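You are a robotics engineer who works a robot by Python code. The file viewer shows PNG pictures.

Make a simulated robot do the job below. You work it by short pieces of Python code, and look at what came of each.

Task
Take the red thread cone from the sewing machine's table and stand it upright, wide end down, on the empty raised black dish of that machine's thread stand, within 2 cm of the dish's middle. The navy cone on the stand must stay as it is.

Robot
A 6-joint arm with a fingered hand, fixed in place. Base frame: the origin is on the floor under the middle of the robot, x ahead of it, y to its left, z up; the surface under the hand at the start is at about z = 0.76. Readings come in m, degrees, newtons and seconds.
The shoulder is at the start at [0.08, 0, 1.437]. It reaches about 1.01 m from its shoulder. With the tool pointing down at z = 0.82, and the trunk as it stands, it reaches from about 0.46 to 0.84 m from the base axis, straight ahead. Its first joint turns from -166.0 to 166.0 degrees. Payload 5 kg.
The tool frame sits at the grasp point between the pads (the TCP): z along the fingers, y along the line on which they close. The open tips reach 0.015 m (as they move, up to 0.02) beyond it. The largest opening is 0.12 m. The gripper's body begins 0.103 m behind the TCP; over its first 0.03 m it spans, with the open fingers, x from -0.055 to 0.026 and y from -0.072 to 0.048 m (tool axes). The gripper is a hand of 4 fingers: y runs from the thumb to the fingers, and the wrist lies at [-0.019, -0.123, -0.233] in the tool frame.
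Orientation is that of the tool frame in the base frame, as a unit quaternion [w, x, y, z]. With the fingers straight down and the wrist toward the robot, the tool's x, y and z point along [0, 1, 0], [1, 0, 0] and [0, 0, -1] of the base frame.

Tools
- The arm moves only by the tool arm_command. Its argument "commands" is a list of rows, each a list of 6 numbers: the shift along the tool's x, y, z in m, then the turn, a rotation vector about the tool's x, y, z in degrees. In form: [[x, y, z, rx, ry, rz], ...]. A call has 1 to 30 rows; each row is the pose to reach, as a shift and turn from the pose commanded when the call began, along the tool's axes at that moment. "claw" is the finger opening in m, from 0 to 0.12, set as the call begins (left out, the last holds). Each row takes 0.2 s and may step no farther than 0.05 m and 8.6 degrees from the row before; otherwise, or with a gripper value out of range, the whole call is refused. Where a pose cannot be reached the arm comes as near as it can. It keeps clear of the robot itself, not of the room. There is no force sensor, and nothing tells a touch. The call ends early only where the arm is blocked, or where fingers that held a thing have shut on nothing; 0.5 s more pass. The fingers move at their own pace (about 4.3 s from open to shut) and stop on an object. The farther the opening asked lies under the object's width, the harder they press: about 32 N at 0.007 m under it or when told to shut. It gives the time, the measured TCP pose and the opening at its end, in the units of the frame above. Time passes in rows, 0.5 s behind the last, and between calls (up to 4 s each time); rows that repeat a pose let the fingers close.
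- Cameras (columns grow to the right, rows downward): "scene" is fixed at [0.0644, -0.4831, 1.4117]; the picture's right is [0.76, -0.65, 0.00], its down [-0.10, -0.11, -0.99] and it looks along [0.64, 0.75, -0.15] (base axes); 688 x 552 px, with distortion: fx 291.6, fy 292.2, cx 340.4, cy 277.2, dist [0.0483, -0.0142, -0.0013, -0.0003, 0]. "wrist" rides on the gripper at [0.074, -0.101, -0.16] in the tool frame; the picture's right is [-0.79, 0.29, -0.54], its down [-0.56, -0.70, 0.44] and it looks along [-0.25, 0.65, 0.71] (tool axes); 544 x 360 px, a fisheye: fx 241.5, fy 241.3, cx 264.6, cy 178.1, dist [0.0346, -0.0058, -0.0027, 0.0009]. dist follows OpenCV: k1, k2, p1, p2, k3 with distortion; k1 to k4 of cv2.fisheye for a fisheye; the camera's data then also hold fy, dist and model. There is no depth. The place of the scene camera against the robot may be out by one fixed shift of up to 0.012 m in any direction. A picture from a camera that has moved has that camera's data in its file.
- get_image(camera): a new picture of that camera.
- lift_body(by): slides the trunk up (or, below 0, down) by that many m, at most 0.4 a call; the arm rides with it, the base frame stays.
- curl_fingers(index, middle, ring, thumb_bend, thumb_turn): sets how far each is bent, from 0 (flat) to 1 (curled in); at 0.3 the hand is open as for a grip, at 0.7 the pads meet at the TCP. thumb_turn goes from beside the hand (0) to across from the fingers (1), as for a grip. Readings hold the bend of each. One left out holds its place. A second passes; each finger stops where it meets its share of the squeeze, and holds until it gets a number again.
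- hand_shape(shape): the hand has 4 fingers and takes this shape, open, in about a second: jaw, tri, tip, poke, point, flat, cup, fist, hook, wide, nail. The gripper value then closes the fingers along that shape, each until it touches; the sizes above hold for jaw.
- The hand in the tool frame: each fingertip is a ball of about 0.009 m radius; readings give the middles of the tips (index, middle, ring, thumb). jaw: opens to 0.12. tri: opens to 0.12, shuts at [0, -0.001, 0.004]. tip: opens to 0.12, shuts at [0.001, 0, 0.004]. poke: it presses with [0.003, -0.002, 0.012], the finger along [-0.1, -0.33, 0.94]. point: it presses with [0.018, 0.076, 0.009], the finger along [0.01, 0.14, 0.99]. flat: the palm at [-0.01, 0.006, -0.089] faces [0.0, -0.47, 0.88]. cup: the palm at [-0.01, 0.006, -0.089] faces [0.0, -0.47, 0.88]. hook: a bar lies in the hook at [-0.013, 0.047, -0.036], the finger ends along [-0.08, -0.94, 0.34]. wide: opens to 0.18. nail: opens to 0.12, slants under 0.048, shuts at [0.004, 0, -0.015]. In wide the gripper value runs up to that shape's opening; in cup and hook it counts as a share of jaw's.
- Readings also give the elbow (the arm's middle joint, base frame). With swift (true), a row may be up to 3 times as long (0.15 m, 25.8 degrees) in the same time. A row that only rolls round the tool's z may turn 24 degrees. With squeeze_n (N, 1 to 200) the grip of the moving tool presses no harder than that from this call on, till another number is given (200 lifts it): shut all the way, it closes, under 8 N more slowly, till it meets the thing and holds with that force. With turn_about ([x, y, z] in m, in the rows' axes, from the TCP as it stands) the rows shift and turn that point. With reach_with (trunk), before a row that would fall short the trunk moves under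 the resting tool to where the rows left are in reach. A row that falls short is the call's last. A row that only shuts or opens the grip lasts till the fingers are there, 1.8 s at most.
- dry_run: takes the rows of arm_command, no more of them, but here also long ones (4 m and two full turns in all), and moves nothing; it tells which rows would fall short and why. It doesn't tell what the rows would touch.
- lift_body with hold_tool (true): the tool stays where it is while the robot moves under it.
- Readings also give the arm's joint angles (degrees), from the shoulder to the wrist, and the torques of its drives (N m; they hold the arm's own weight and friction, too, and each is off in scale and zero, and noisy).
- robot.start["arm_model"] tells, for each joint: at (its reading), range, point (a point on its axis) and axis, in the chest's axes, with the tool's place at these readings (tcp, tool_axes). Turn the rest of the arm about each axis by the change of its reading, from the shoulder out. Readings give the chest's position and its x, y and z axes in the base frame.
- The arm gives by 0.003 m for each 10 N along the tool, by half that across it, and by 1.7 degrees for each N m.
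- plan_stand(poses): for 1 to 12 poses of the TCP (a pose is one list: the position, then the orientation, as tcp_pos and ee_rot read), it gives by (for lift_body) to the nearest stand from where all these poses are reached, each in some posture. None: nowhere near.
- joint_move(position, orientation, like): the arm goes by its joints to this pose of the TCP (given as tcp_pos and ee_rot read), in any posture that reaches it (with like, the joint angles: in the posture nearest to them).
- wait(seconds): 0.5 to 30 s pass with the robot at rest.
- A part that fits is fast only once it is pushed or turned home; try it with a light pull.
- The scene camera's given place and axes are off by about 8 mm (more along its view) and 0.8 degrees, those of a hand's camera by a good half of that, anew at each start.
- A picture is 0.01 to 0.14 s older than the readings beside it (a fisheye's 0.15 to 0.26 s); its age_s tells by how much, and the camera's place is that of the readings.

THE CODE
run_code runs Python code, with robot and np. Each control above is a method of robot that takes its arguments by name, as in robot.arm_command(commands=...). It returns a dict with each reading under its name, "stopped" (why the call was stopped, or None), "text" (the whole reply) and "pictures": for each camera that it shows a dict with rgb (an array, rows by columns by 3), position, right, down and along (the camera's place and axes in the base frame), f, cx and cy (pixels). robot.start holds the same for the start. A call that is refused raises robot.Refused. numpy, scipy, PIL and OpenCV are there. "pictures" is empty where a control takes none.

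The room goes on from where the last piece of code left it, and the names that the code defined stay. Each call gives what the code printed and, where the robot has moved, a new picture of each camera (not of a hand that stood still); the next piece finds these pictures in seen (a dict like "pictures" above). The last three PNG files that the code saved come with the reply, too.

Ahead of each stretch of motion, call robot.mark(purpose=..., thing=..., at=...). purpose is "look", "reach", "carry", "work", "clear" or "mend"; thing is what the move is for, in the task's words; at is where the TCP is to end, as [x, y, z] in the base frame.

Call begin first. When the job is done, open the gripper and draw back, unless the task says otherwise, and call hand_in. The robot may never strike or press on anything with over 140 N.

Request:
begin()

```text
The code runs in /workdir/runs/start0.
time_s: 0.0
tcp_pos: [0.442, 0.5617, 1.1369]
ee_rot: [0.0, 0.707, 0.707, 0.0]
width: 0.1196
shape: jaw
bend: [0.3, 0.3, 0.3, 0.3, 0.97]
fingertips: [[0.0081, 0.068, 0.0037], [-0.0135, 0.0695, 0.0046], [-0.0355, 0.0685, -0.0003], [0.0012, -0.0697, 0.0024]]
joint angles: [-66.1, 44.4, 0.0, 87.2, -35.9, -110.4, 46.8]
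joint torques: [0.2, 20.35, -0.09, 10.94, -1.11, 0.74, -0.12]
elbow: [0.2076, 0.2863, 1.1748]
trunk travel left (down, up): [-0.716, 0.124]
chest position: [0.0007, 0.0001, 1.4368]
chest axes: [[1.0, 0.0, -0.0001], [0.0, 1.0, -0.0002], [0.0001, 0.0002, 1.0]]
at 0 s; pictures: scene, wrist
```

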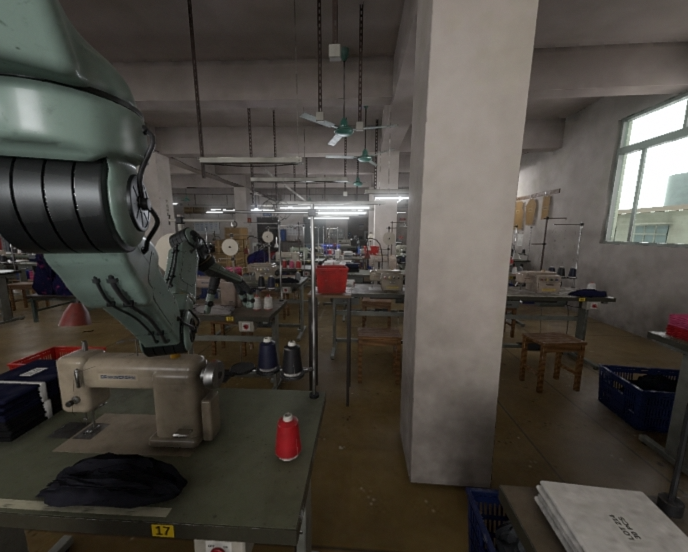

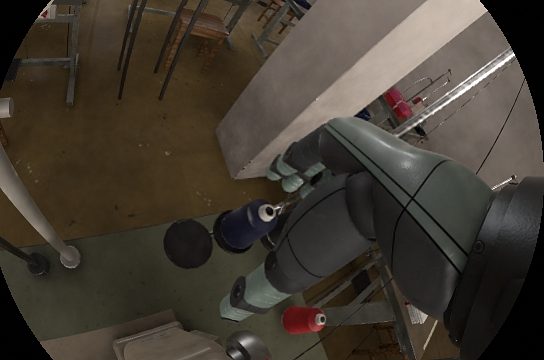

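```python
from PIL import Image
import cv2
s=robot.start
print(s.keys())
for k,v in s.items():
    if k not in('pictures','text'): print(k,v)
for k,p in s['pictures'].items():
    print(k,{a:b for a,b in p.items() if a!='rgb'})
def crop(p,box,sc,name):
    im=Image.fromarray(p['rgb']).crop(box)
    im=im.resize((im.width*sc,im.height*sc),Image.BICUBIC)
    a=np.array(im).astype(float)/255
    Image.fromarray((a**0.65*255).astype(np.uint8)).save(name)
crop(s['pictures']['scene'],(170,300,350,480),5,'a.png')
crop(s['pictures']['wrist'],(140,160,360,360),5,'b.png')
crop(s['pictures']['scene'],(0,180,350,552),3,'c.png')
```

```text
dict_keys(['stopped', 'text', 'time_s', 'tcp_pos', 'ee_rot', 'width', 'shape', 'bend', 'fingertips', 'joint angles', 'joint torques', 'elbow', 'trunk travel left (down, up)', 'chest position', 'chest axes', 'pictures', 'arm_model'])
stopped None
time_s 0.0
tcp_pos [0.442, 0.5617, 1.1369]
ee_rot [0.0, 0.707, 0.707, 0.0]
width 0.1196
shape jaw
bend [0.3, 0.3, 0.3, 0.3, 0.97]
fingertips [[0.0081, 0.068, 0.0037], [-0.0135, 0.0695, 0.0046], [-0.0355, 0.0685, -0.0003], [0.0012, -0.0697, 0.0024]]
joint angles [-66.1, 44.4, 0.0, 87.2, -35.9, -110.4, 46.8]
joint torques [0.2, 20.35, -0.09, 10.94, -1.11, 0.74, -0.12]
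elbow [0.2076, 0.2863, 1.1748]
trunk travel left (down, up) [-0.716, 0.124]
chest position [0.0007, 0.0001, 1.4368]
chest axes [[1.0, 0.0, -0.0001], [0.0, 1.0, -0.0002], [0.0001, 0.0002, 1.0]]
arm_model {'at': [-66.1, 44.41, 0.0, 87.2, -35.93, -110.38, 46.83], 'range': [[-164.0, 164.0], [-66.0, 124.0], [0.0, 0.0], [2.0, 147.0], [-164.0, 164.0], [-115.0, 115.0], [-172.0, 172.0]], 'point': [[0.0799, -0.0003, 0.1051], [0.0799, -0.0003, 0.0001], [0.1145, 0.0779, -0.0872], [0.2065, 0.2855, -0.2636], [0.2499, 0.3834, -0.2203], [0.3199, 0.5413, -0.0667], [0.362, 0.5413, -0.1227]], 'axis': [[0.0001, 0.0002, -1.0], [0.9143, -0.4051, 0.0], [0.0, 0.0, 0.0], [0.9143, -0.4051, 0.0], [0.3028, 0.6834, 0.6643], [0.5824, -0.6844, 0.4386], [0.6017, 0.0002, -0.7987]], 'slides': [False, False, False, False, False, False, False], 'tcp': [0.4428, 0.5608, -0.2997], 'tool_axes': [[0.0001, 1.0, 0.0003], [1.0, -0.0001, -0.0001], [-0.0001, 0.0003, -1.0]]}
scene {'position': array([ 0.0644, -0.4831,  1.4117]), 'right': array([ 0.7593, -0.6507,  0.    ]), 'down': array([-0.0966, -0.1127, -0.9889]), 'along': array([ 0.6435,  0.7509, -0.1484]), 'f': 291.6, 'cx': 340.4, 'cy': 277.2, 'fy': 292.2, 'dist': array([ 0.0483, -0.0142, -0.0013, -0.0003,  0.    ]), 'model': 'radial', 'age_s': 0.043}
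wrist {'position': array([0.3433, 0.6354, 1.297 ]), 'right': array([ 0.2888, -0.7894,  0.5416]), 'down': array([-0.7001, -0.5601, -0.443 ]), 'along': array([ 0.6531, -0.2514, -0.7144]), 'f': 241.5, 'cx': 264.6, 'cy': 178.1, 'fy': 241.3, 'dist': array([ 0.0346, -0.0058, -0.0027,  0.0009]), 'model': 'fisheye', 'age_s': 0.192}
at 0 s; pictures: a.png, b.png, c.png
```

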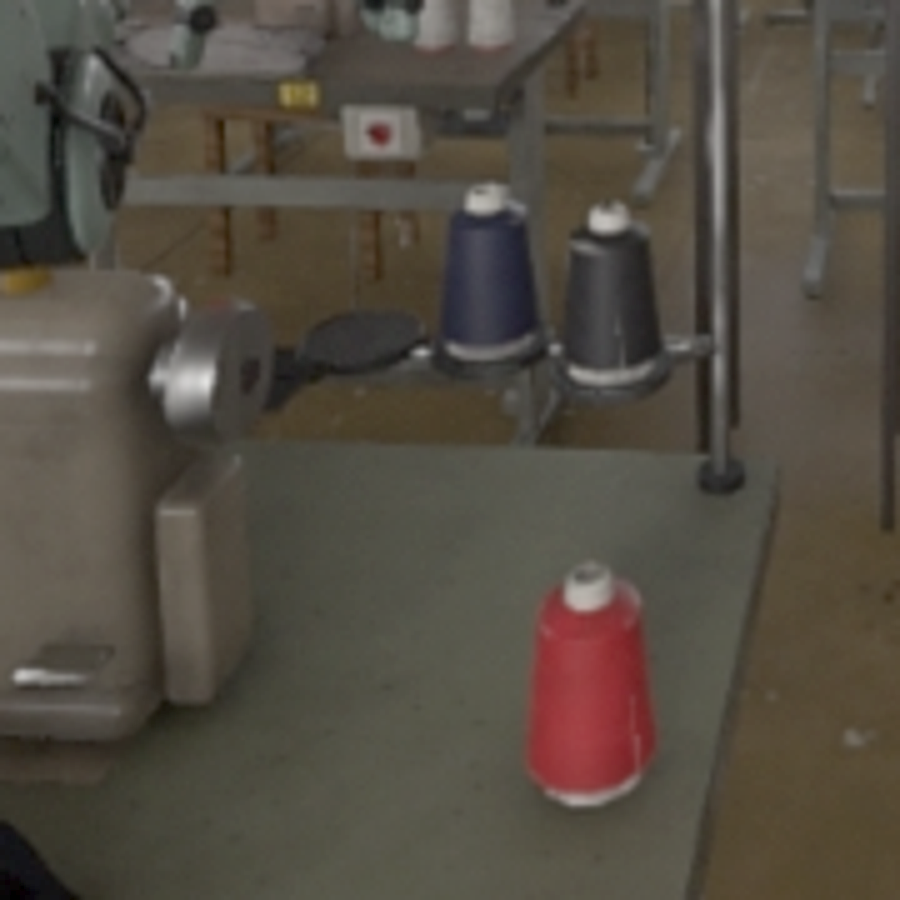

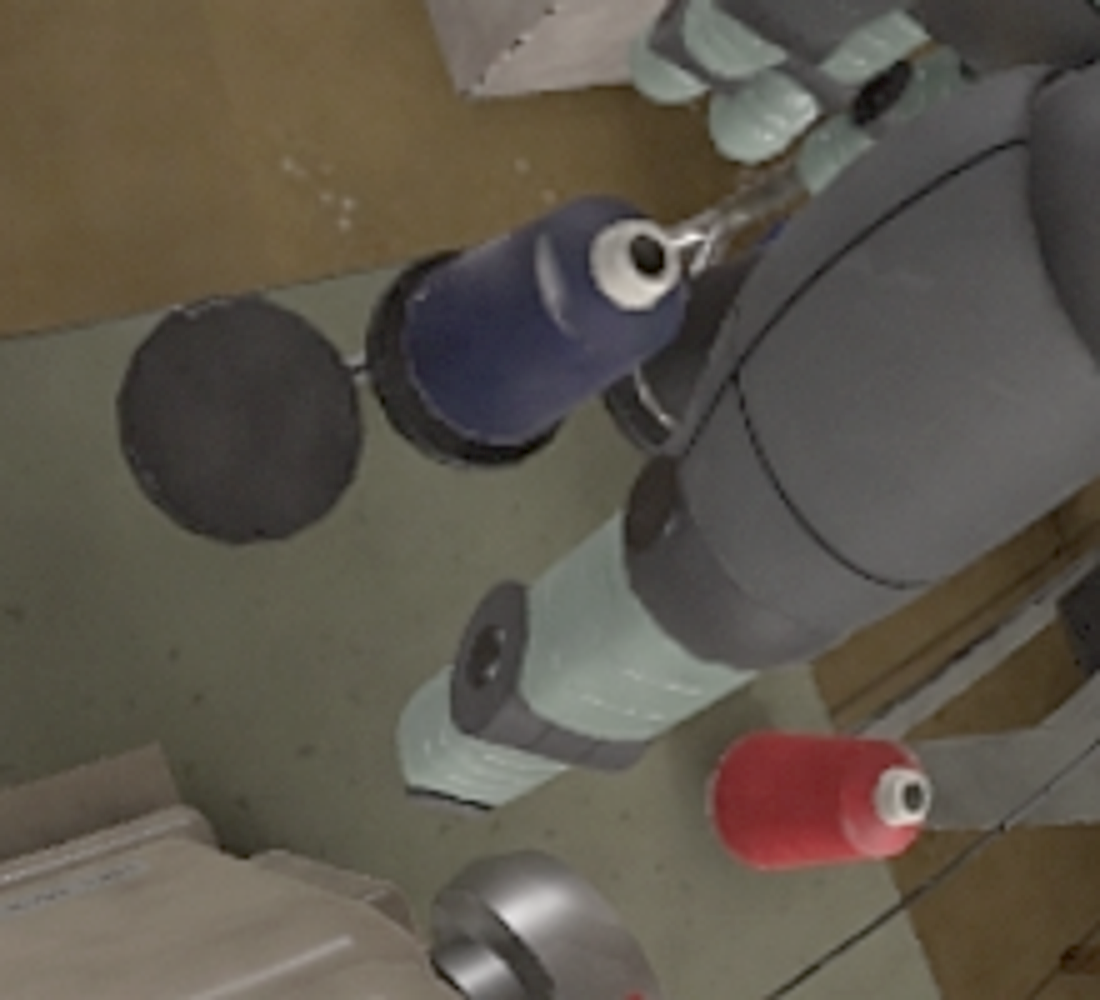

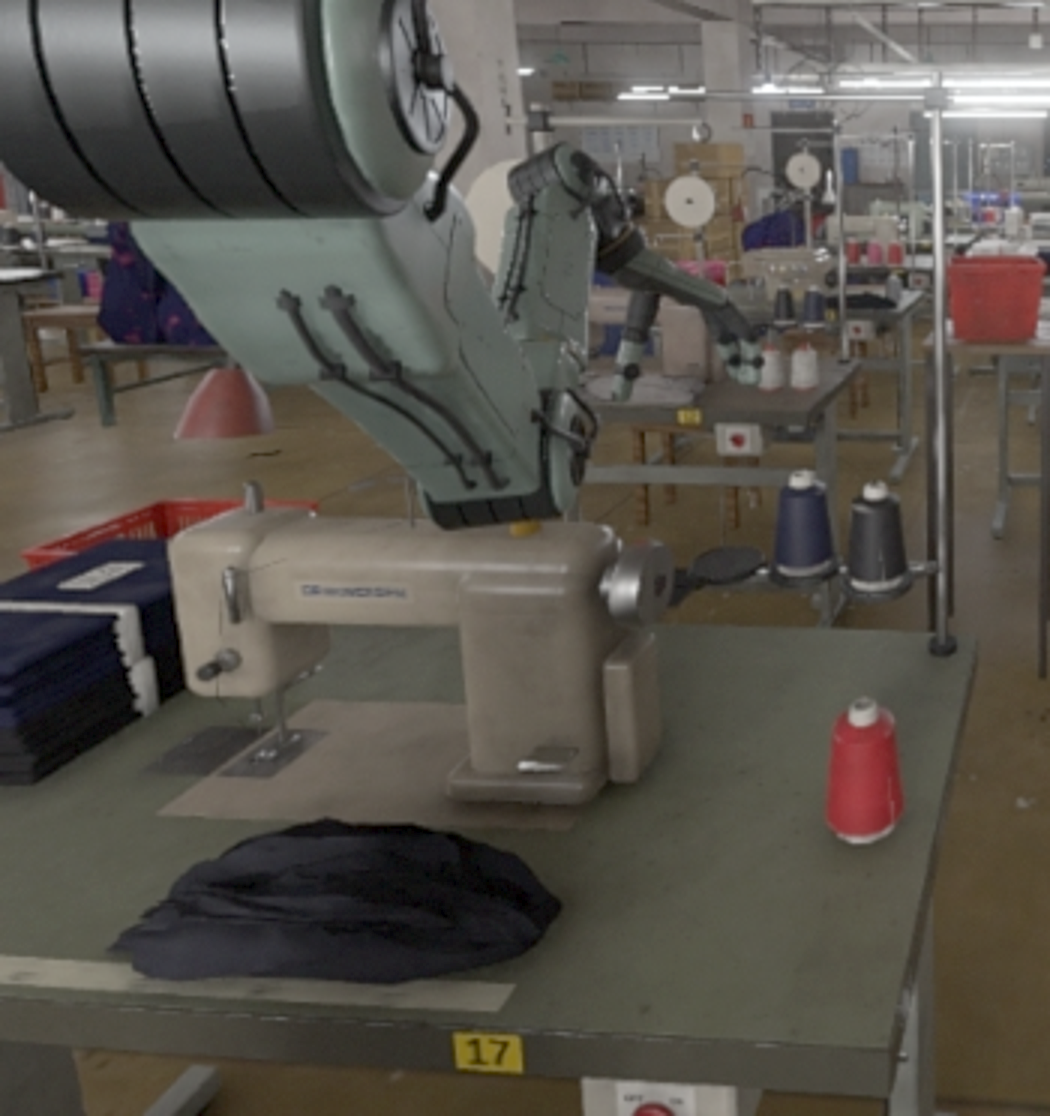

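```python
from scipy.spatial.transform import Rotation as Rot
np.set_printoptions(precision=4,suppress=True,linewidth=150)
def Kof(p): return np.array([[p['f'],0,p['cx']],[0,p['fy'],p['cy']],[0,0,1.]])
def Rof(p): return np.stack([p['right'],p['down'],p['along']],1)
def ray(p,u,v):
    pt=np.array([[[u,v]]],float)
    if p['model']=='fisheye': n=cv2.fisheye.undistortPoints(pt,Kof(p),np.array(p['dist'],float))
    else: n=cv2.undistortPoints(pt,Kof(p),np.array(p['dist'],float))
    d=Rof(p)@np.array([*n.ravel(),1.]); return np.array(p['position'],float),d/np.linalg.norm(d)
def proj(p,X):
    X=np.atleast_2d(X); c=(X-p['position'])@Rof(p)
    if p['model']=='fisheye':
        r=np.hypot(c[:,0],c[:,1]); th=np.arctan2(r,c[:,2]); k=p['dist']
        td=th*(1+k[0]*th**2+k[1]*th**4+k[2]*th**6+k[3]*th**8)
        return np.stack([p['f']*td*c[:,0]/r+p['cx'],p['fy']*td*c[:,1]/r+p['cy']],1)
    return cv2.projectPoints(c,np.zeros(3),np.zeros(3),Kof(p),np.array(p['dist'],float))[0].reshape(-1,2)
def tri(*rays):
    A=np.zeros((3,3));b=np.zeros(3)
    for o,d in rays:
        M=np.eye(3)-np.outer(d,d);A+=M;b+=M@o
    X=np.linalg.solve(A,b)
    return X,[round(float(np.linalg.norm(np.cross(X-o,d))),4) for o,d in rays]
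def onz(r,z): o,d=r; return o+d*(z-o[2])/d[2]
S0=s['pictures']['scene'];W0=s['pictures']['wrist']
sa=lambda x,y:ray(S0,170+x/5-.5,300+y/5-.5)
wb=lambda x,y:ray(W0,140+x/5-.5,160+y/5-.5)
sc=lambda x,y:ray(S0,x/3-.5,180+y/3-.5)
print('red top',tri(sa(590,571),wb(912,796)))
print('navy top',tri(sa(486,189),wb(648,256)))
print('dish',tri(sa(364,340),wb(240,420)))
print('red base front', onz(sa(590,808),.76), onz(sa(591,775),.76), onz(wb(705,800),.76))
print('pole base',onz(sa(722,480),.77))
print('table corners',onz(sa(778,460),.76),onz(sc(895,1045),.76),onz(sc(0,995),.76),onz(sa(250,443),.76))
print('table edge wrist',onz(wb(0,340),.76),onz(wb(400,266),.76),onz(wb(810,670),.76),onz(wb(945,1000),.76))
print('wheel',tri(sa(228,305),wb(637,997)))
crop(S0,(200,190,380,400),5,'a.png')
crop(W0,(0,0,544,360),3,'b.png')
```

```text
red top (array([0.471 , 0.2321, 0.8805]), [0.0011, 0.0011])
navy top (array([0.5472, 0.5115, 1.0202]), [0.0001, 0.0001])
dish (array([0.4783, 0.5795, 0.8984]), [0.0033, 0.0033])
red base front [0.448  0.1992 0.76  ] [0.4613 0.2208 0.76  ] [0.4631 0.2588 0.76  ]
pole base [0.6942 0.4147 0.77  ]
table corners [0.7568 0.4228 0.76  ] [0.3678 0.0168 0.76  ] [-0.139   0.5134  0.76  ] [0.4364 0.7402 0.76  ]
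table edge wrist [0.5007 0.6706 0.76  ] [0.6454 0.5239 0.76  ] [0.556  0.2129 0.76  ] [0.3952 0.0498 0.76  ]
wheel (array([0.3431, 0.4419, 1.0149]), [0.0057, 0.0057])
at 0 s; pictures: a.png, b.png
```

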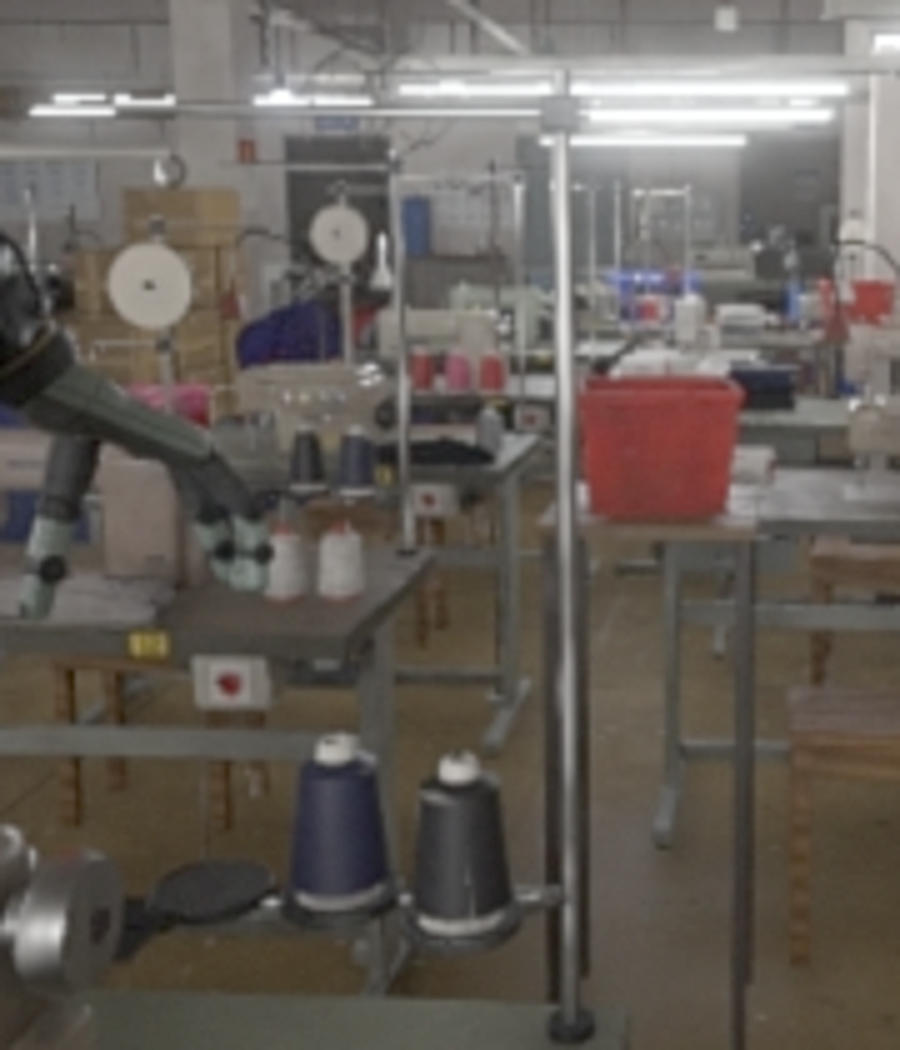

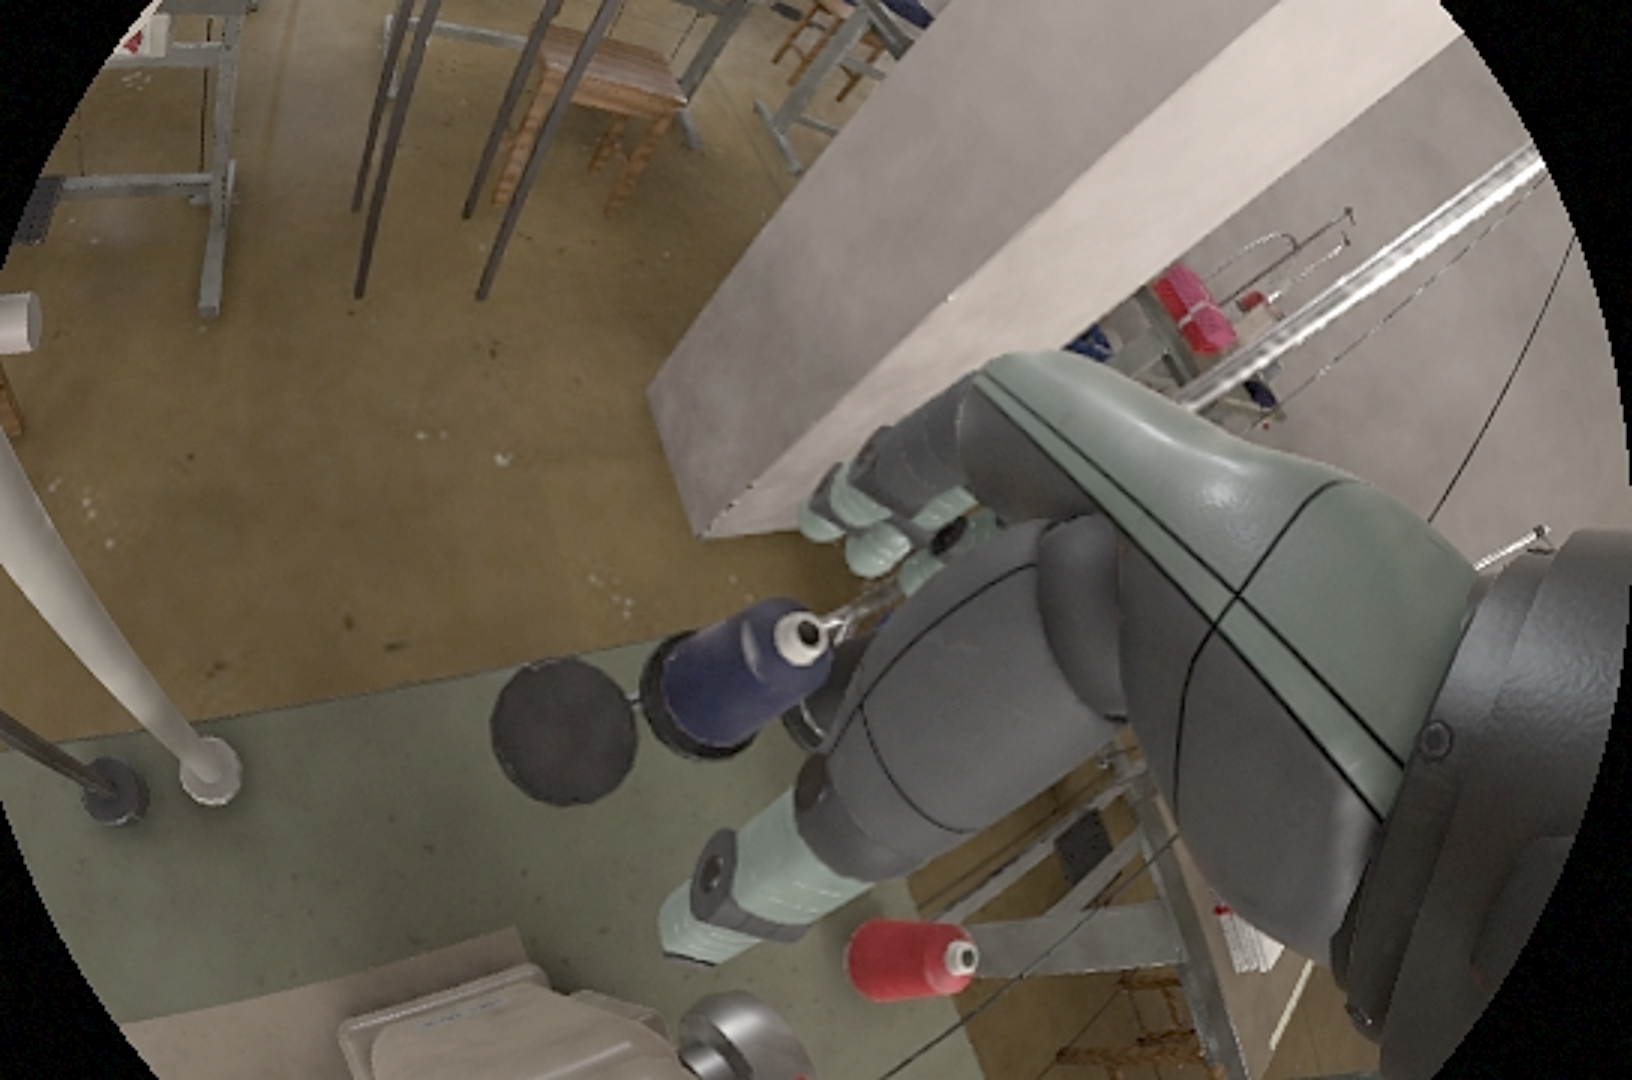

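```python
def avg(cam,n=6):
    ps=[robot.get_image(camera=cam)['pictures'][cam] for _ in range(n)]
    p=dict(ps[-1]); p['rgb']=np.mean([q['rgb'].astype(float) for q in ps],0).round().astype(np.uint8); return p
S1=avg('scene',8);W1=avg('wrist',6)
print(W1['position'],W1['along'])
crop(S1,(110,195,330,395),6,'a.png')
crop(S1,(265,402,311,470),14,'b.png')
crop(W1,(150,185,340,345),7,'c.png')
# plane of the thread
w3=lambda x,y:ray(W0,x/3-.5,y/3-.5)
ds=np.array([w3(*q)[1] for q in [(1573,240),(1431,520),(1175,838),(1020,977),(885,1077)]])
n=np.linalg.svd(ds)[2][-1]; print(n,ds@n,ds)
for nm,r in [('bar',sc(800,97)),('bar2',sc(880,97)),('pin',sc(410,478))]:
    o,d=r; t=(W0['position']-o)@n/(d@n); print(nm,o+t*d)
```

```text
[0.3433 0.6354 1.297 ] [ 0.6531 -0.2514 -0.7144]
[ 0.6478  0.5985 -0.4714] [ 0.0004 -0.0004 -0.0003  0.0003  0.0001] [[ 0.7538 -0.5942  0.2807]
 [ 0.6583 -0.7512 -0.0482]
 [ 0.3865 -0.7916 -0.4733]
 [ 0.2024 -0.7314 -0.6512]
 [ 0.0437 -0.6468 -0.7614]]
bar [0.576  0.5346 1.4889]
bar2 [0.6442 0.4606 1.4885]
pin [0.1636 0.6513 1.0702]
at 0 s; pictures: a.png, b.png, c.png
```

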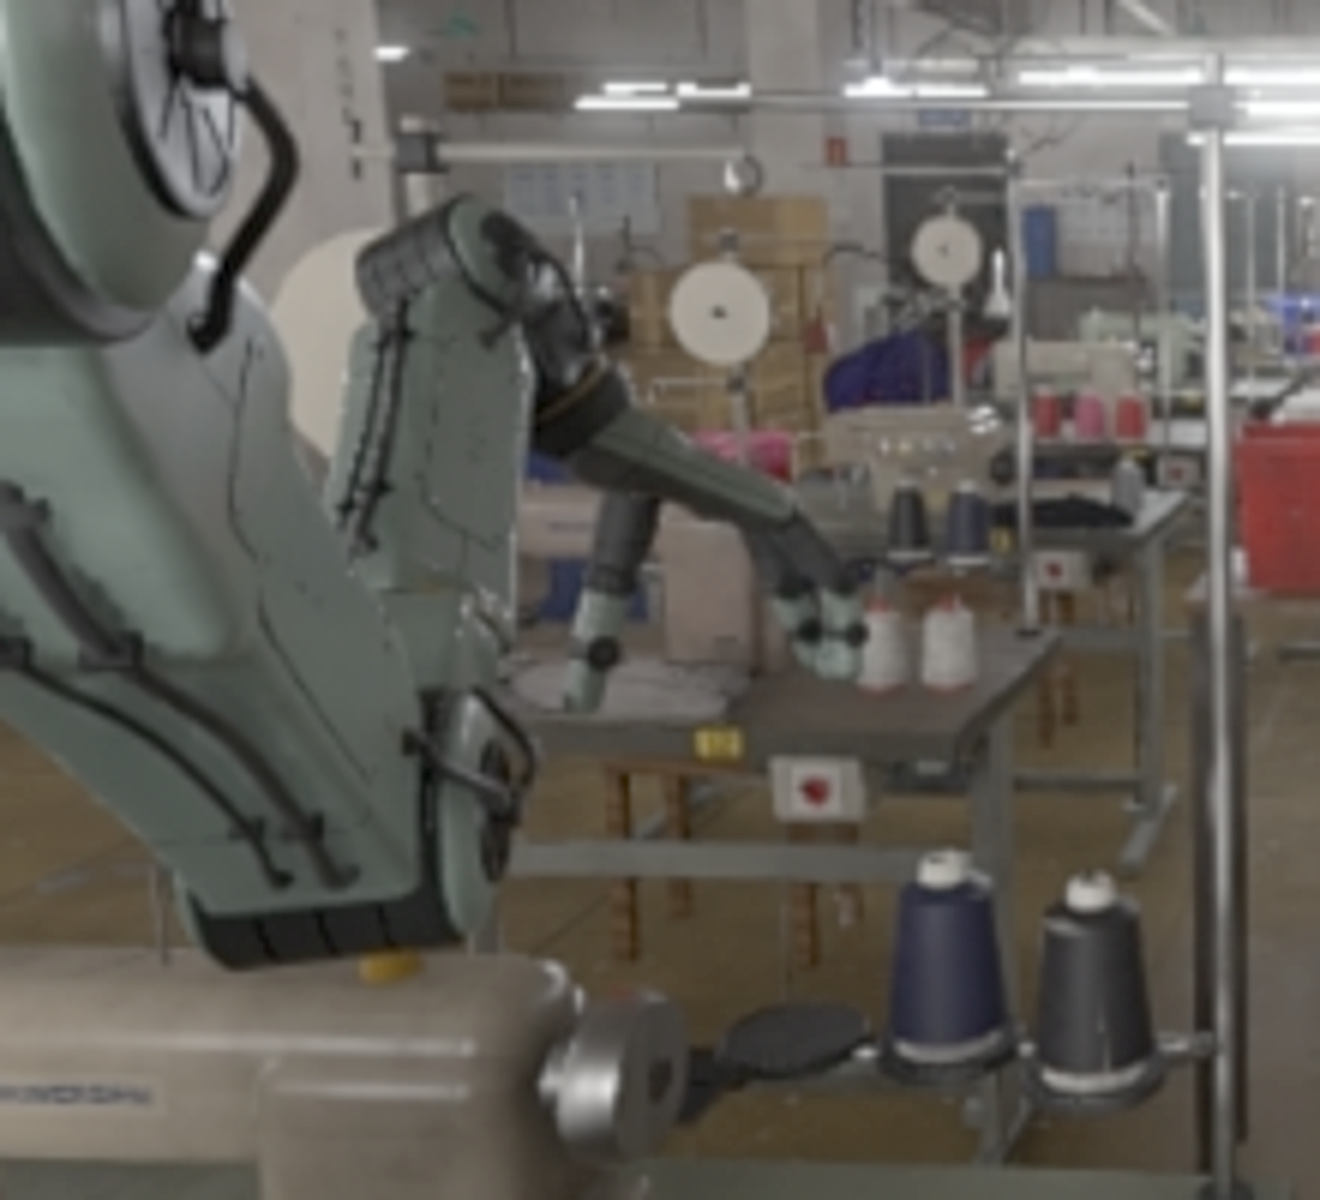

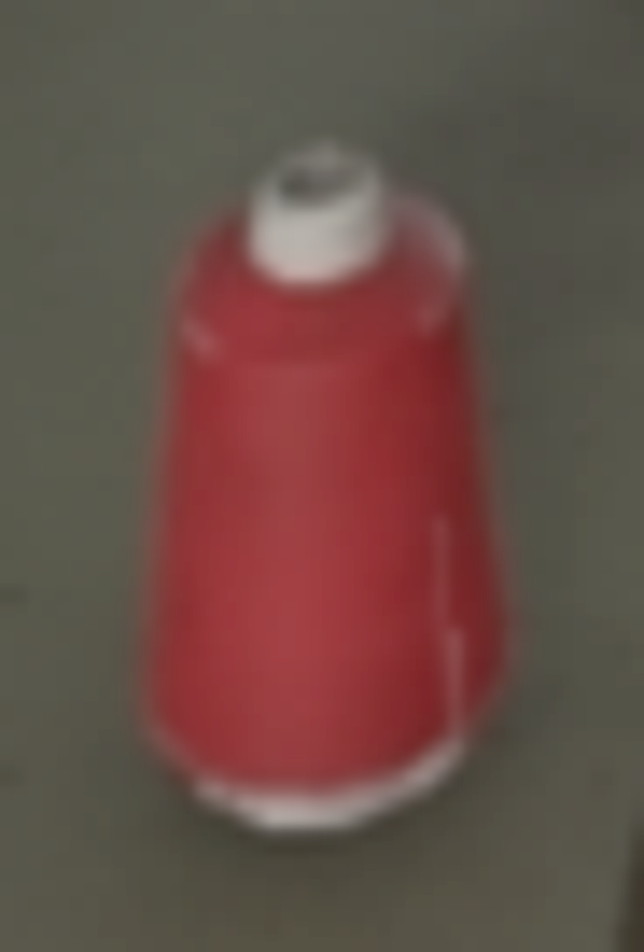

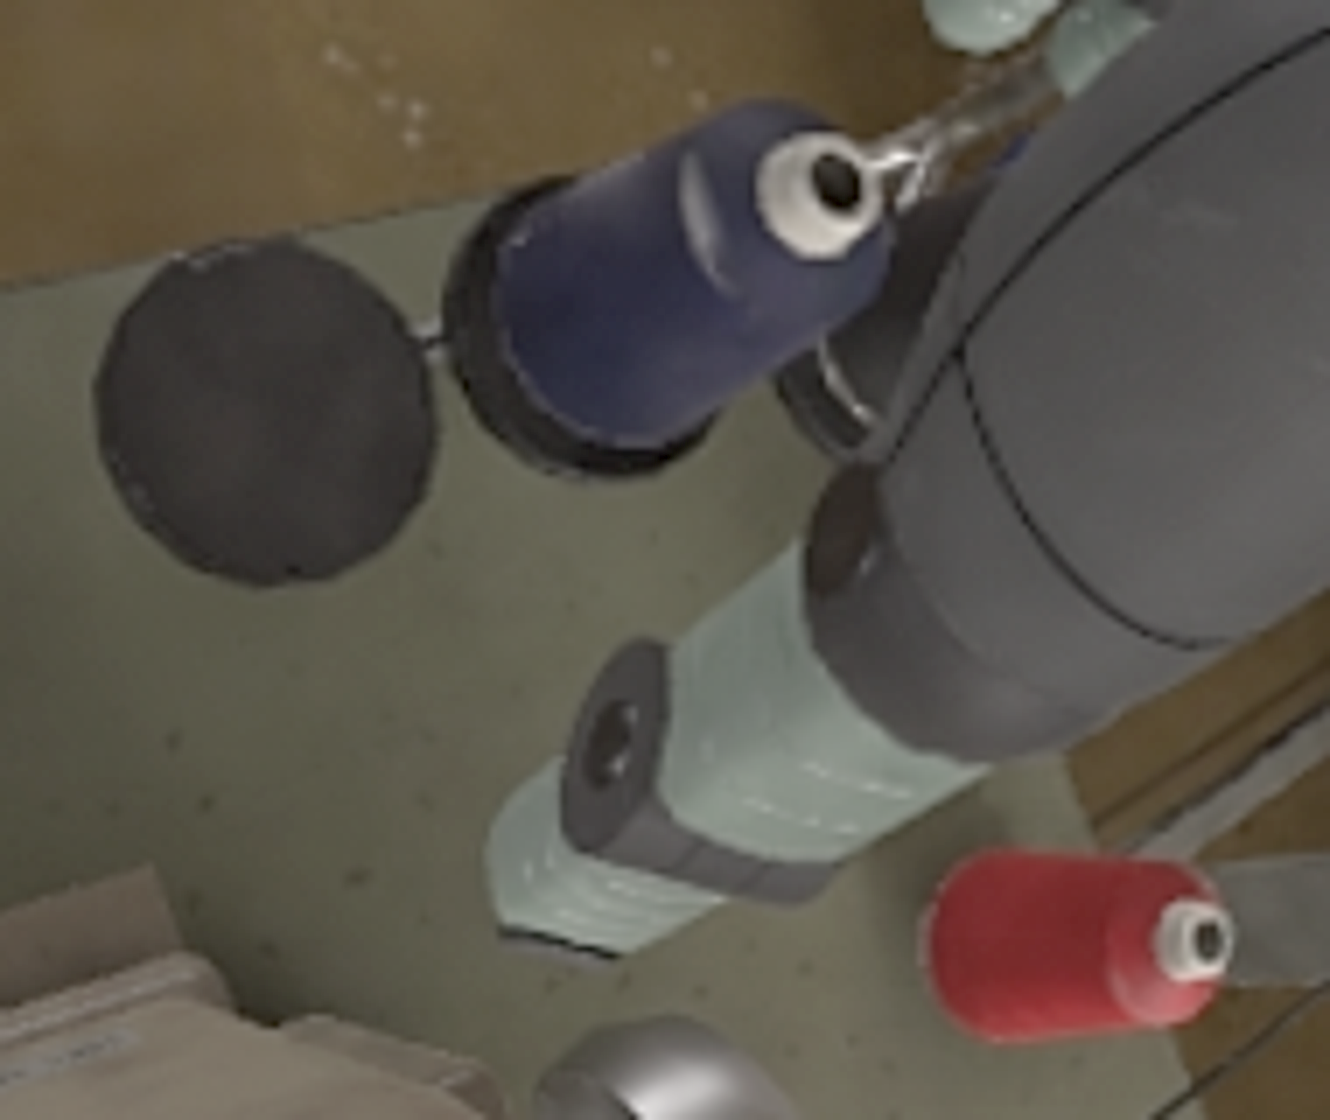

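```python
from scipy.optimize import least_squares
AM=s['arm_model']
def fk(q,chest=np.array([0.0007,0.0001,1.4368])):
    R=np.eye(3);t=np.zeros(3);pts=[]
    for i in range(7):
        p=np.array(AM['point'][i]);a=np.array(AM['axis'][i])
        pts.append(R@p+t+chest)
        if np.linalg.norm(a)<.5: continue
        Ri=Rot.from_rotvec(a/np.linalg.norm(a)*np.radians(q[i]-AM['at'][i])).as_matrix()
        t=R@(p-Ri@p)+t;R=R@Ri
    return R@np.array(AM['tcp'])+t+chest,R@np.array(AM['tool_axes']).T,pts
def down(yaw):
    c,s_=np.cos(np.radians(yaw)),np.sin(np.radians(yaw))
    return np.array([[-s_,c,0],[c,s_,0],[0,0,-1.]]).T
def ik(P,R,q0,dz=0):
    ch=np.array([0.0007,0.0001,1.4368+dz])
    def f(q):
        p,r,_=fk(q,ch);return np.r_[(p-P)*100,Rot.from_matrix(r@R.T).as_rotvec()*30,q[2]]
    r=least_squares(f,q0);return r.x,r.cost,fk(r.x,ch)[2]
for P in ([.471,.232,.95],[.471,.232,.825],[.478,.58,1.13],[.478,.58,.965]):
    for yaw in (0,25,45):
        q,c,pts=ik(np.array(P),down(yaw),AM['at']);print(P,yaw,q.round(0),round(c,4),'elbow',pts[3],'wrist',pts[5])
def circ(c,r,n=60):
    a=np.linspace(0,2*np.pi,n);return np.array(c)+r*np.stack([np.cos(a),np.sin(a),0*a],1)
def overlay(p,box,sc_,curves,name):
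    im=Image.fromarray(p['rgb']).crop(box);im=im.resize((im.width*sc_,im.height*sc_),Image.BICUBIC)
    a=((np.array(im)/255.)**.65*255).astype(np.uint8).copy()
    for c in curves:
        uv=((proj(p,c)+.5-np.array(box[:2]))*sc_).round().astype(np.int32)
        cv2.polylines(a,[uv],False,(0,255,255),1)
    Image.fromarray(a).save(name)
prof=[(0,.032),(.011,.038),(.094,.029),(.122,.011)]
def cone(b): return [circ(np.array(b)+[0,0,h],r) for h,r in prof]
cs=cone([.471,.232,.7585])+cone([.547,.5115,.898])+[circ([.478,.5795,.898],.043)]
overlay(S1,(220,330,320,470),8,cs,'a.png')
overlay(W1,(150,185,340,345),7,cs,'b.png')
```

```text
[0.471, 0.232, 0.95] 0 [-38.  -0.  -0. 124. -22. -92.  31.] 0.0 elbow [0.1087 0.0223 1.0295] wrist [0.3481 0.2125 1.183 ]
[0.471, 0.232, 0.95] 25 [-30.  -2.  -0. 125.  -3. -86.   4.] 0.0 elbow [0.102  0.012  1.0287] wrist [0.3678 0.1624 1.183 ]
[0.471, 0.232, 0.95] 45 [-23.  -0.  -0. 123.  13. -88. -19.] 0.0 elbow [0.1152 0.0143 1.0297] wrist [0.3979 0.1313 1.183 ]
[0.471, 0.232, 0.825] 0 [-38.  -5.  -0. 107. -23. -72.  40.] 0.0 elbow [0.0813 0.0005 1.0279] wrist [0.3481 0.2125 1.058 ]
[0.471, 0.232, 0.825] 25 [-30.  -7.   0. 108.  -3. -65.   5.] 0.0 elbow [ 0.0712 -0.0054  1.0281] wrist [0.3678 0.1624 1.058 ]
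[0.471, 0.232, 0.825] 45 [-23.  -5.  -0. 107.  14. -67. -24.] 0.0 elbow [0.083  0.0009 1.0279] wrist [0.3979 0.1313 1.058 ]
[0.478, 0.58, 1.13] 0 [ -64.   48.    0.   79.  -34. -105.   48.] 0.0 elbow [0.2247 0.2942 1.1923] wrist [0.3551 0.5606 1.363 ]
[0.478, 0.58, 1.13] 25 [-60.  43.  -0.  88. -20. -99.  26.] 0.0 elbow [0.2344 0.2668 1.168 ] wrist [0.3748 0.5104 1.363 ]
[0.478, 0.58, 1.13] 45 [-56.  42.  -0.  90.  -7. -96.   8.] 0.0 elbow [0.2499 0.2503 1.1615] wrist [0.4049 0.4793 1.363 ]
[0.478, 0.58, 0.965] 0 [-64.  39.   0.  66. -33. -88.  60.] 0.0 elbow [0.2064 0.257  1.1449] wrist [0.3551 0.5606 1.198 ]
[0.478, 0.58, 0.965] 25 [-60.  33.   0.  77. -21. -79.  33.] 0.0 elbow [0.2086 0.2221 1.1184] wrist [0.3748 0.5104 1.198 ]
[0.478, 0.58, 0.965] 45 [-56.  32.  -0.  79.  -7. -75.  11.] 0.0 elbow [0.2194 0.2051 1.1116] wrist [0.4049 0.4793 1.198 ]
at 0 s; pictures: a.png, b.png
```

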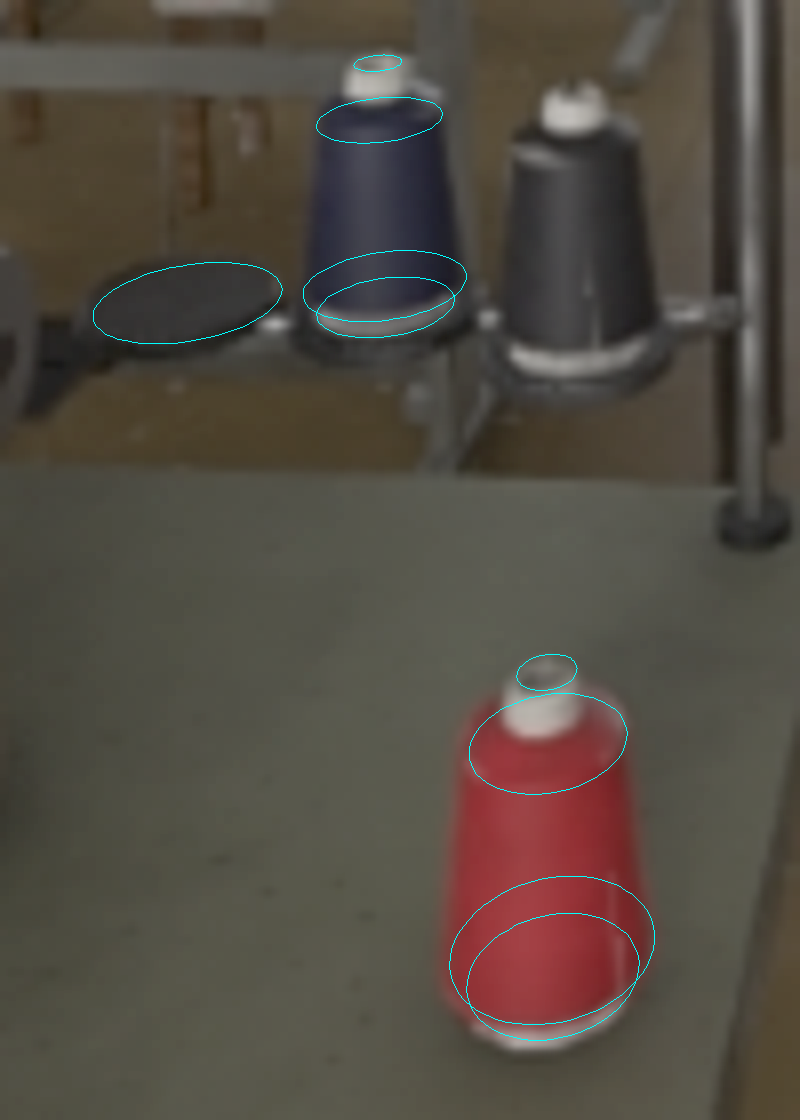

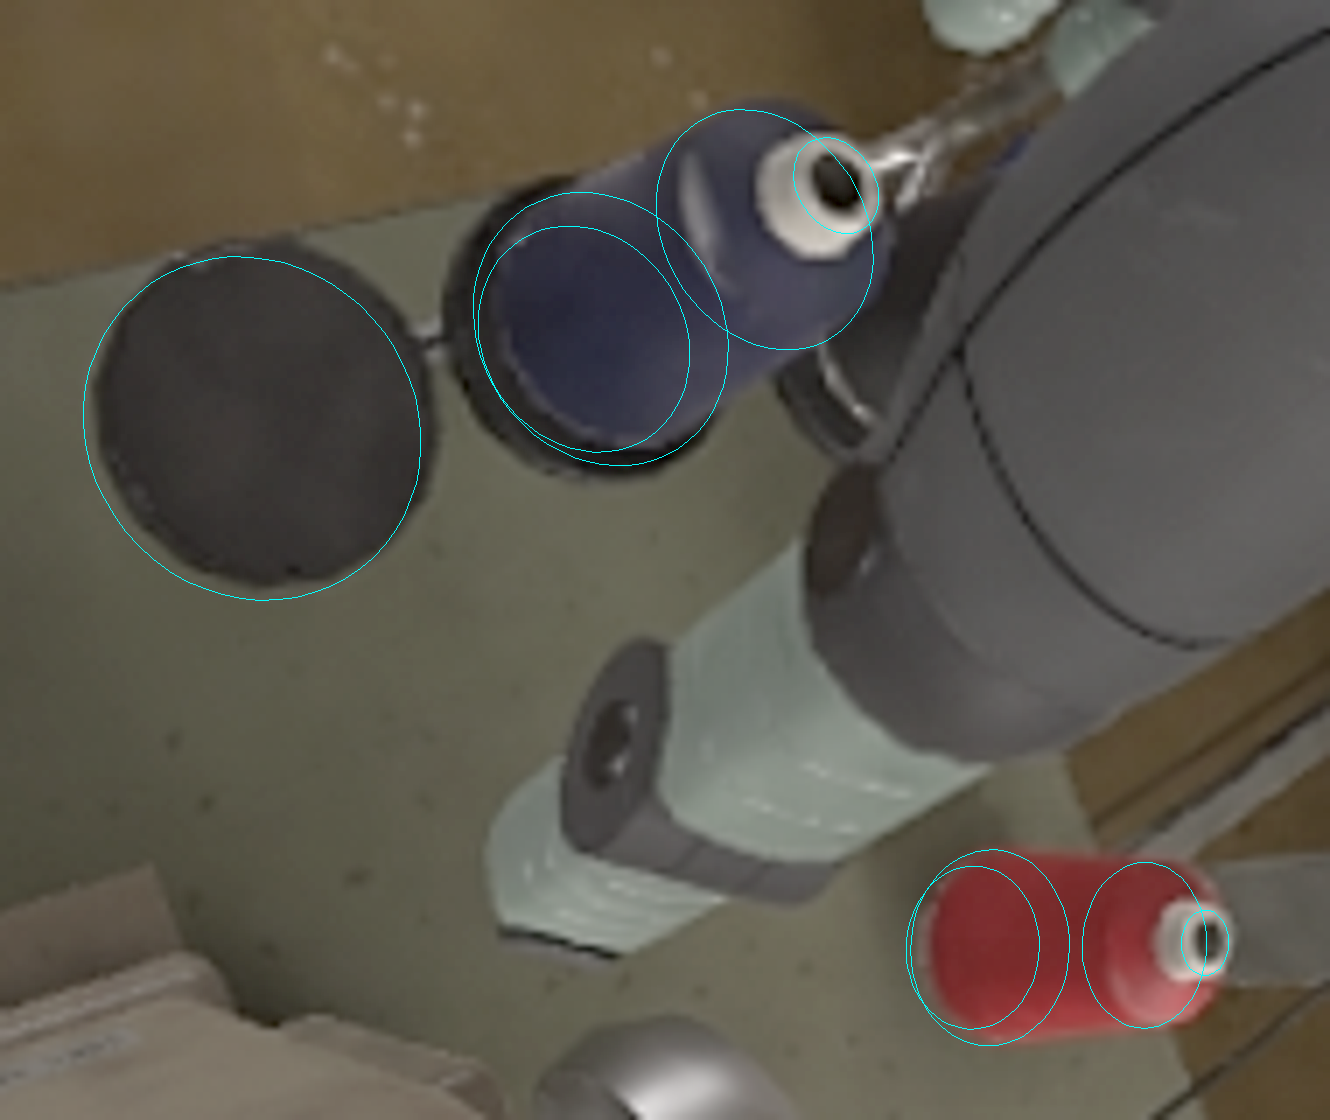

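```python
from scipy.spatial.transform import Slerp
from scipy.special import comb
def pose(r):
    w,x,y,z=r['ee_rot'];return np.array(r['tcp_pos'],float),Rot.from_quat([x,y,z,w]).as_matrix()
CP,CR=pose(s)
def bez(ctrl,R0,R1,n):
    ctrl=np.array(ctrl,float);m=len(ctrl)-1;u=np.linspace(0,1,600)
    B=sum(comb(m,i)*(u**i*(1-u)**(m-i))[:,None]*ctrl[i] for i in range(m+1))
    L=np.r_[0,np.cumsum(np.linalg.norm(np.diff(B,axis=0),axis=1))]
    t=np.arange(1,n+1)/n;e=.5-.5*np.cos(np.pi*t);e=.85*e+.15*t
    sl=Slerp([0,1],Rot.from_matrix([R0,R1]))
    return [(np.array([np.interp(x*L[-1],L,B[:,k]) for k in range(3)]),sl(min(x,1)).as_matrix()) for x in e]
def rows(path):
    return [[*map(float,CR.T@(p-CP)),*map(float,Rot.from_matrix(CR.T@R).as_rotvec(degrees=True))] for p,R in path]
def go(path,**kw):
    global CP,CR,last
    last=robot.arm_command(commands=rows(path),**kw)
    print(last['text'])
    if last['stopped']: CP,CR=pose(last)
    else: CP,CR=path[-1]
    return last
Rg=down(30)
p1=bez([CP,[.45,.36,1.137],[.471,.232,1.10],[.471,.232,.935]],CR,Rg,15)
for p,_ in p1: print(p)
p2=bez([p1[-1][0],[.471,.232,.825]],Rg,Rg,5)
print(robot.dry_run(commands=rows(p1+p2))['text'])
```

```text
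[0.4423 0.5532 1.1369]
[0.4431 0.5366 1.1367]
[0.4443 0.5125 1.1361]
[0.446  0.4817 1.1345]
[0.4484 0.4456 1.1313]
[0.4514 0.4058 1.1253]
[0.4551 0.3642 1.1152]
[0.4592 0.3237 1.0991]
[0.4633 0.288  1.0757]
[0.4668 0.2611 1.0458]
[0.4691 0.2447 1.0136]
[0.4703 0.2364 0.984 ]
[0.4708 0.2331 0.9601]
[0.471  0.2321 0.9436]
[0.471 0.232 0.935]
every row is in reach
fingertips at the last pose, as now bent (base frame): [[0.527, 0.272, 0.821], [0.539, 0.254, 0.82], [0.55, 0.235, 0.825], [0.412, 0.197, 0.823]]
at 0 s; pictures: scene, wrist
```

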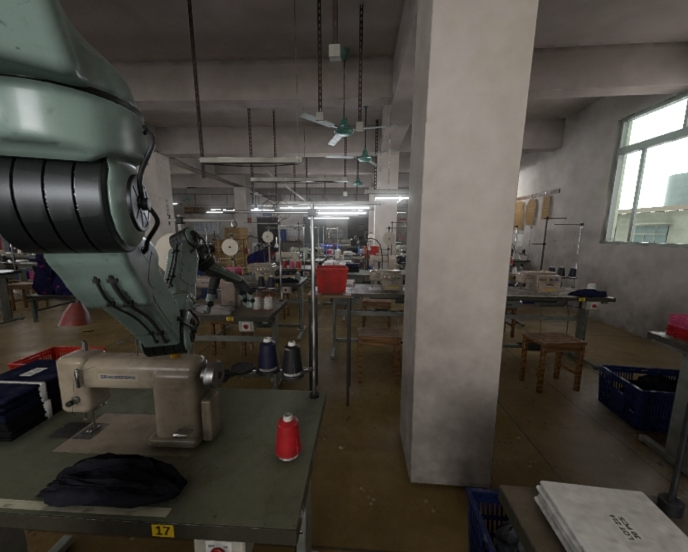

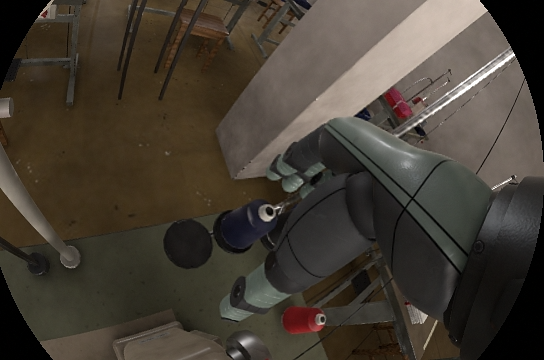

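```python
robot.mark(purpose='reach',thing='red thread cone',at=[.471,.232,.825])
r=robot.hand_shape(shape='tri');print(r['text'])
go(p1,claw=0.12)
```

```text
time_s: 0.9
tcp_pos: [0.4419, 0.5616, 1.1369]
ee_rot: [0.0, 0.707, 0.707, 0.0]
width: 0.1186
shape: tri
bend: [0.31, 0.3, 0.94, 0.3, 0.97]
fingertips: [[0.0114, 0.068, 0.0047], [-0.0108, 0.0686, 0.0051], [-0.0331, -0.0073, -0.0632], [-0.0001, -0.0703, 0.0016]]
joint angles: [-66.1, 44.4, 0.0, 87.2, -36.0, -110.4, 46.8]
joint torques: [0.69, 21.62, 0.16, 11.03, -1.15, 0.89, -0.04]
elbow: [0.2076, 0.2863, 1.1748]
trunk travel left (down, up): [-0.716, 0.124]
chest position: [0.0006, 0.0001, 1.4368]
chest axes: [[1.0, 0.0, 0.0], [0.0, 1.0, -0.0002], [0.0, 0.0002, 1.0]]
time_s: 4.3
tcp_pos: [0.4719, 0.2309, 0.9343]
ee_rot: [-0.003, 0.5, 0.866, -0.001]
width: 0.1186
shape: tri
bend: [0.31, 0.3, 0.95, 0.3, 0.97]
fingertips: [[0.0114, 0.068, 0.0047], [-0.0108, 0.0686, 0.0051], [-0.0335, -0.0084, -0.0657], [-0.0001, -0.0703, 0.0016]]
joint angles: [-27.3, -2.5, 0.0, 123.0, 1.7, -83.8, -2.3]
joint torques: [0.2, 9.04, 0.53, 13.15, -0.1, 1.12, 0.01]
elbow: [0.0992, 0.009, 1.0298]
joints allow a turn about the tool's z of: [80.0, -80.0]
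trunk travel left (down, up): [-0.716, 0.124]
chest position: [0.0006, -0.0001, 1.4368]
chest axes: [[1.0, 0.0, 0.0], [0.0, 1.0, -0.0001], [0.0, 0.0001, 1.0]]
at 4 s; pictures: scene, wrist
```

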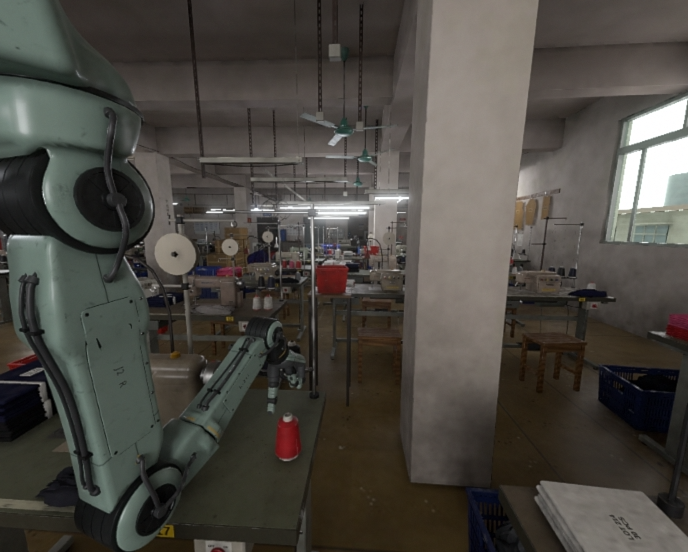

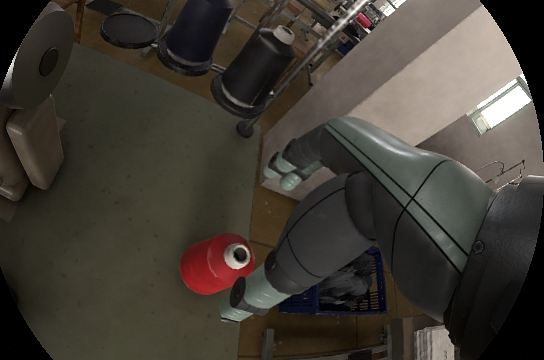

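```python
S2=avg('scene',4);W2=avg('wrist',4)
print(W2['position'],W2['along'])
crop(S2,(250,325,330,470),8,'a.png')
crop(W2,(170,130,330,330),6,'b.png')
crop(W2,(80,0,310,150),6,'c.png')
```

```text
[0.3504 0.2456 1.0959] [ 0.6881  0.1079 -0.7175]
at 4 s; pictures: a.png, b.png, c.png
```

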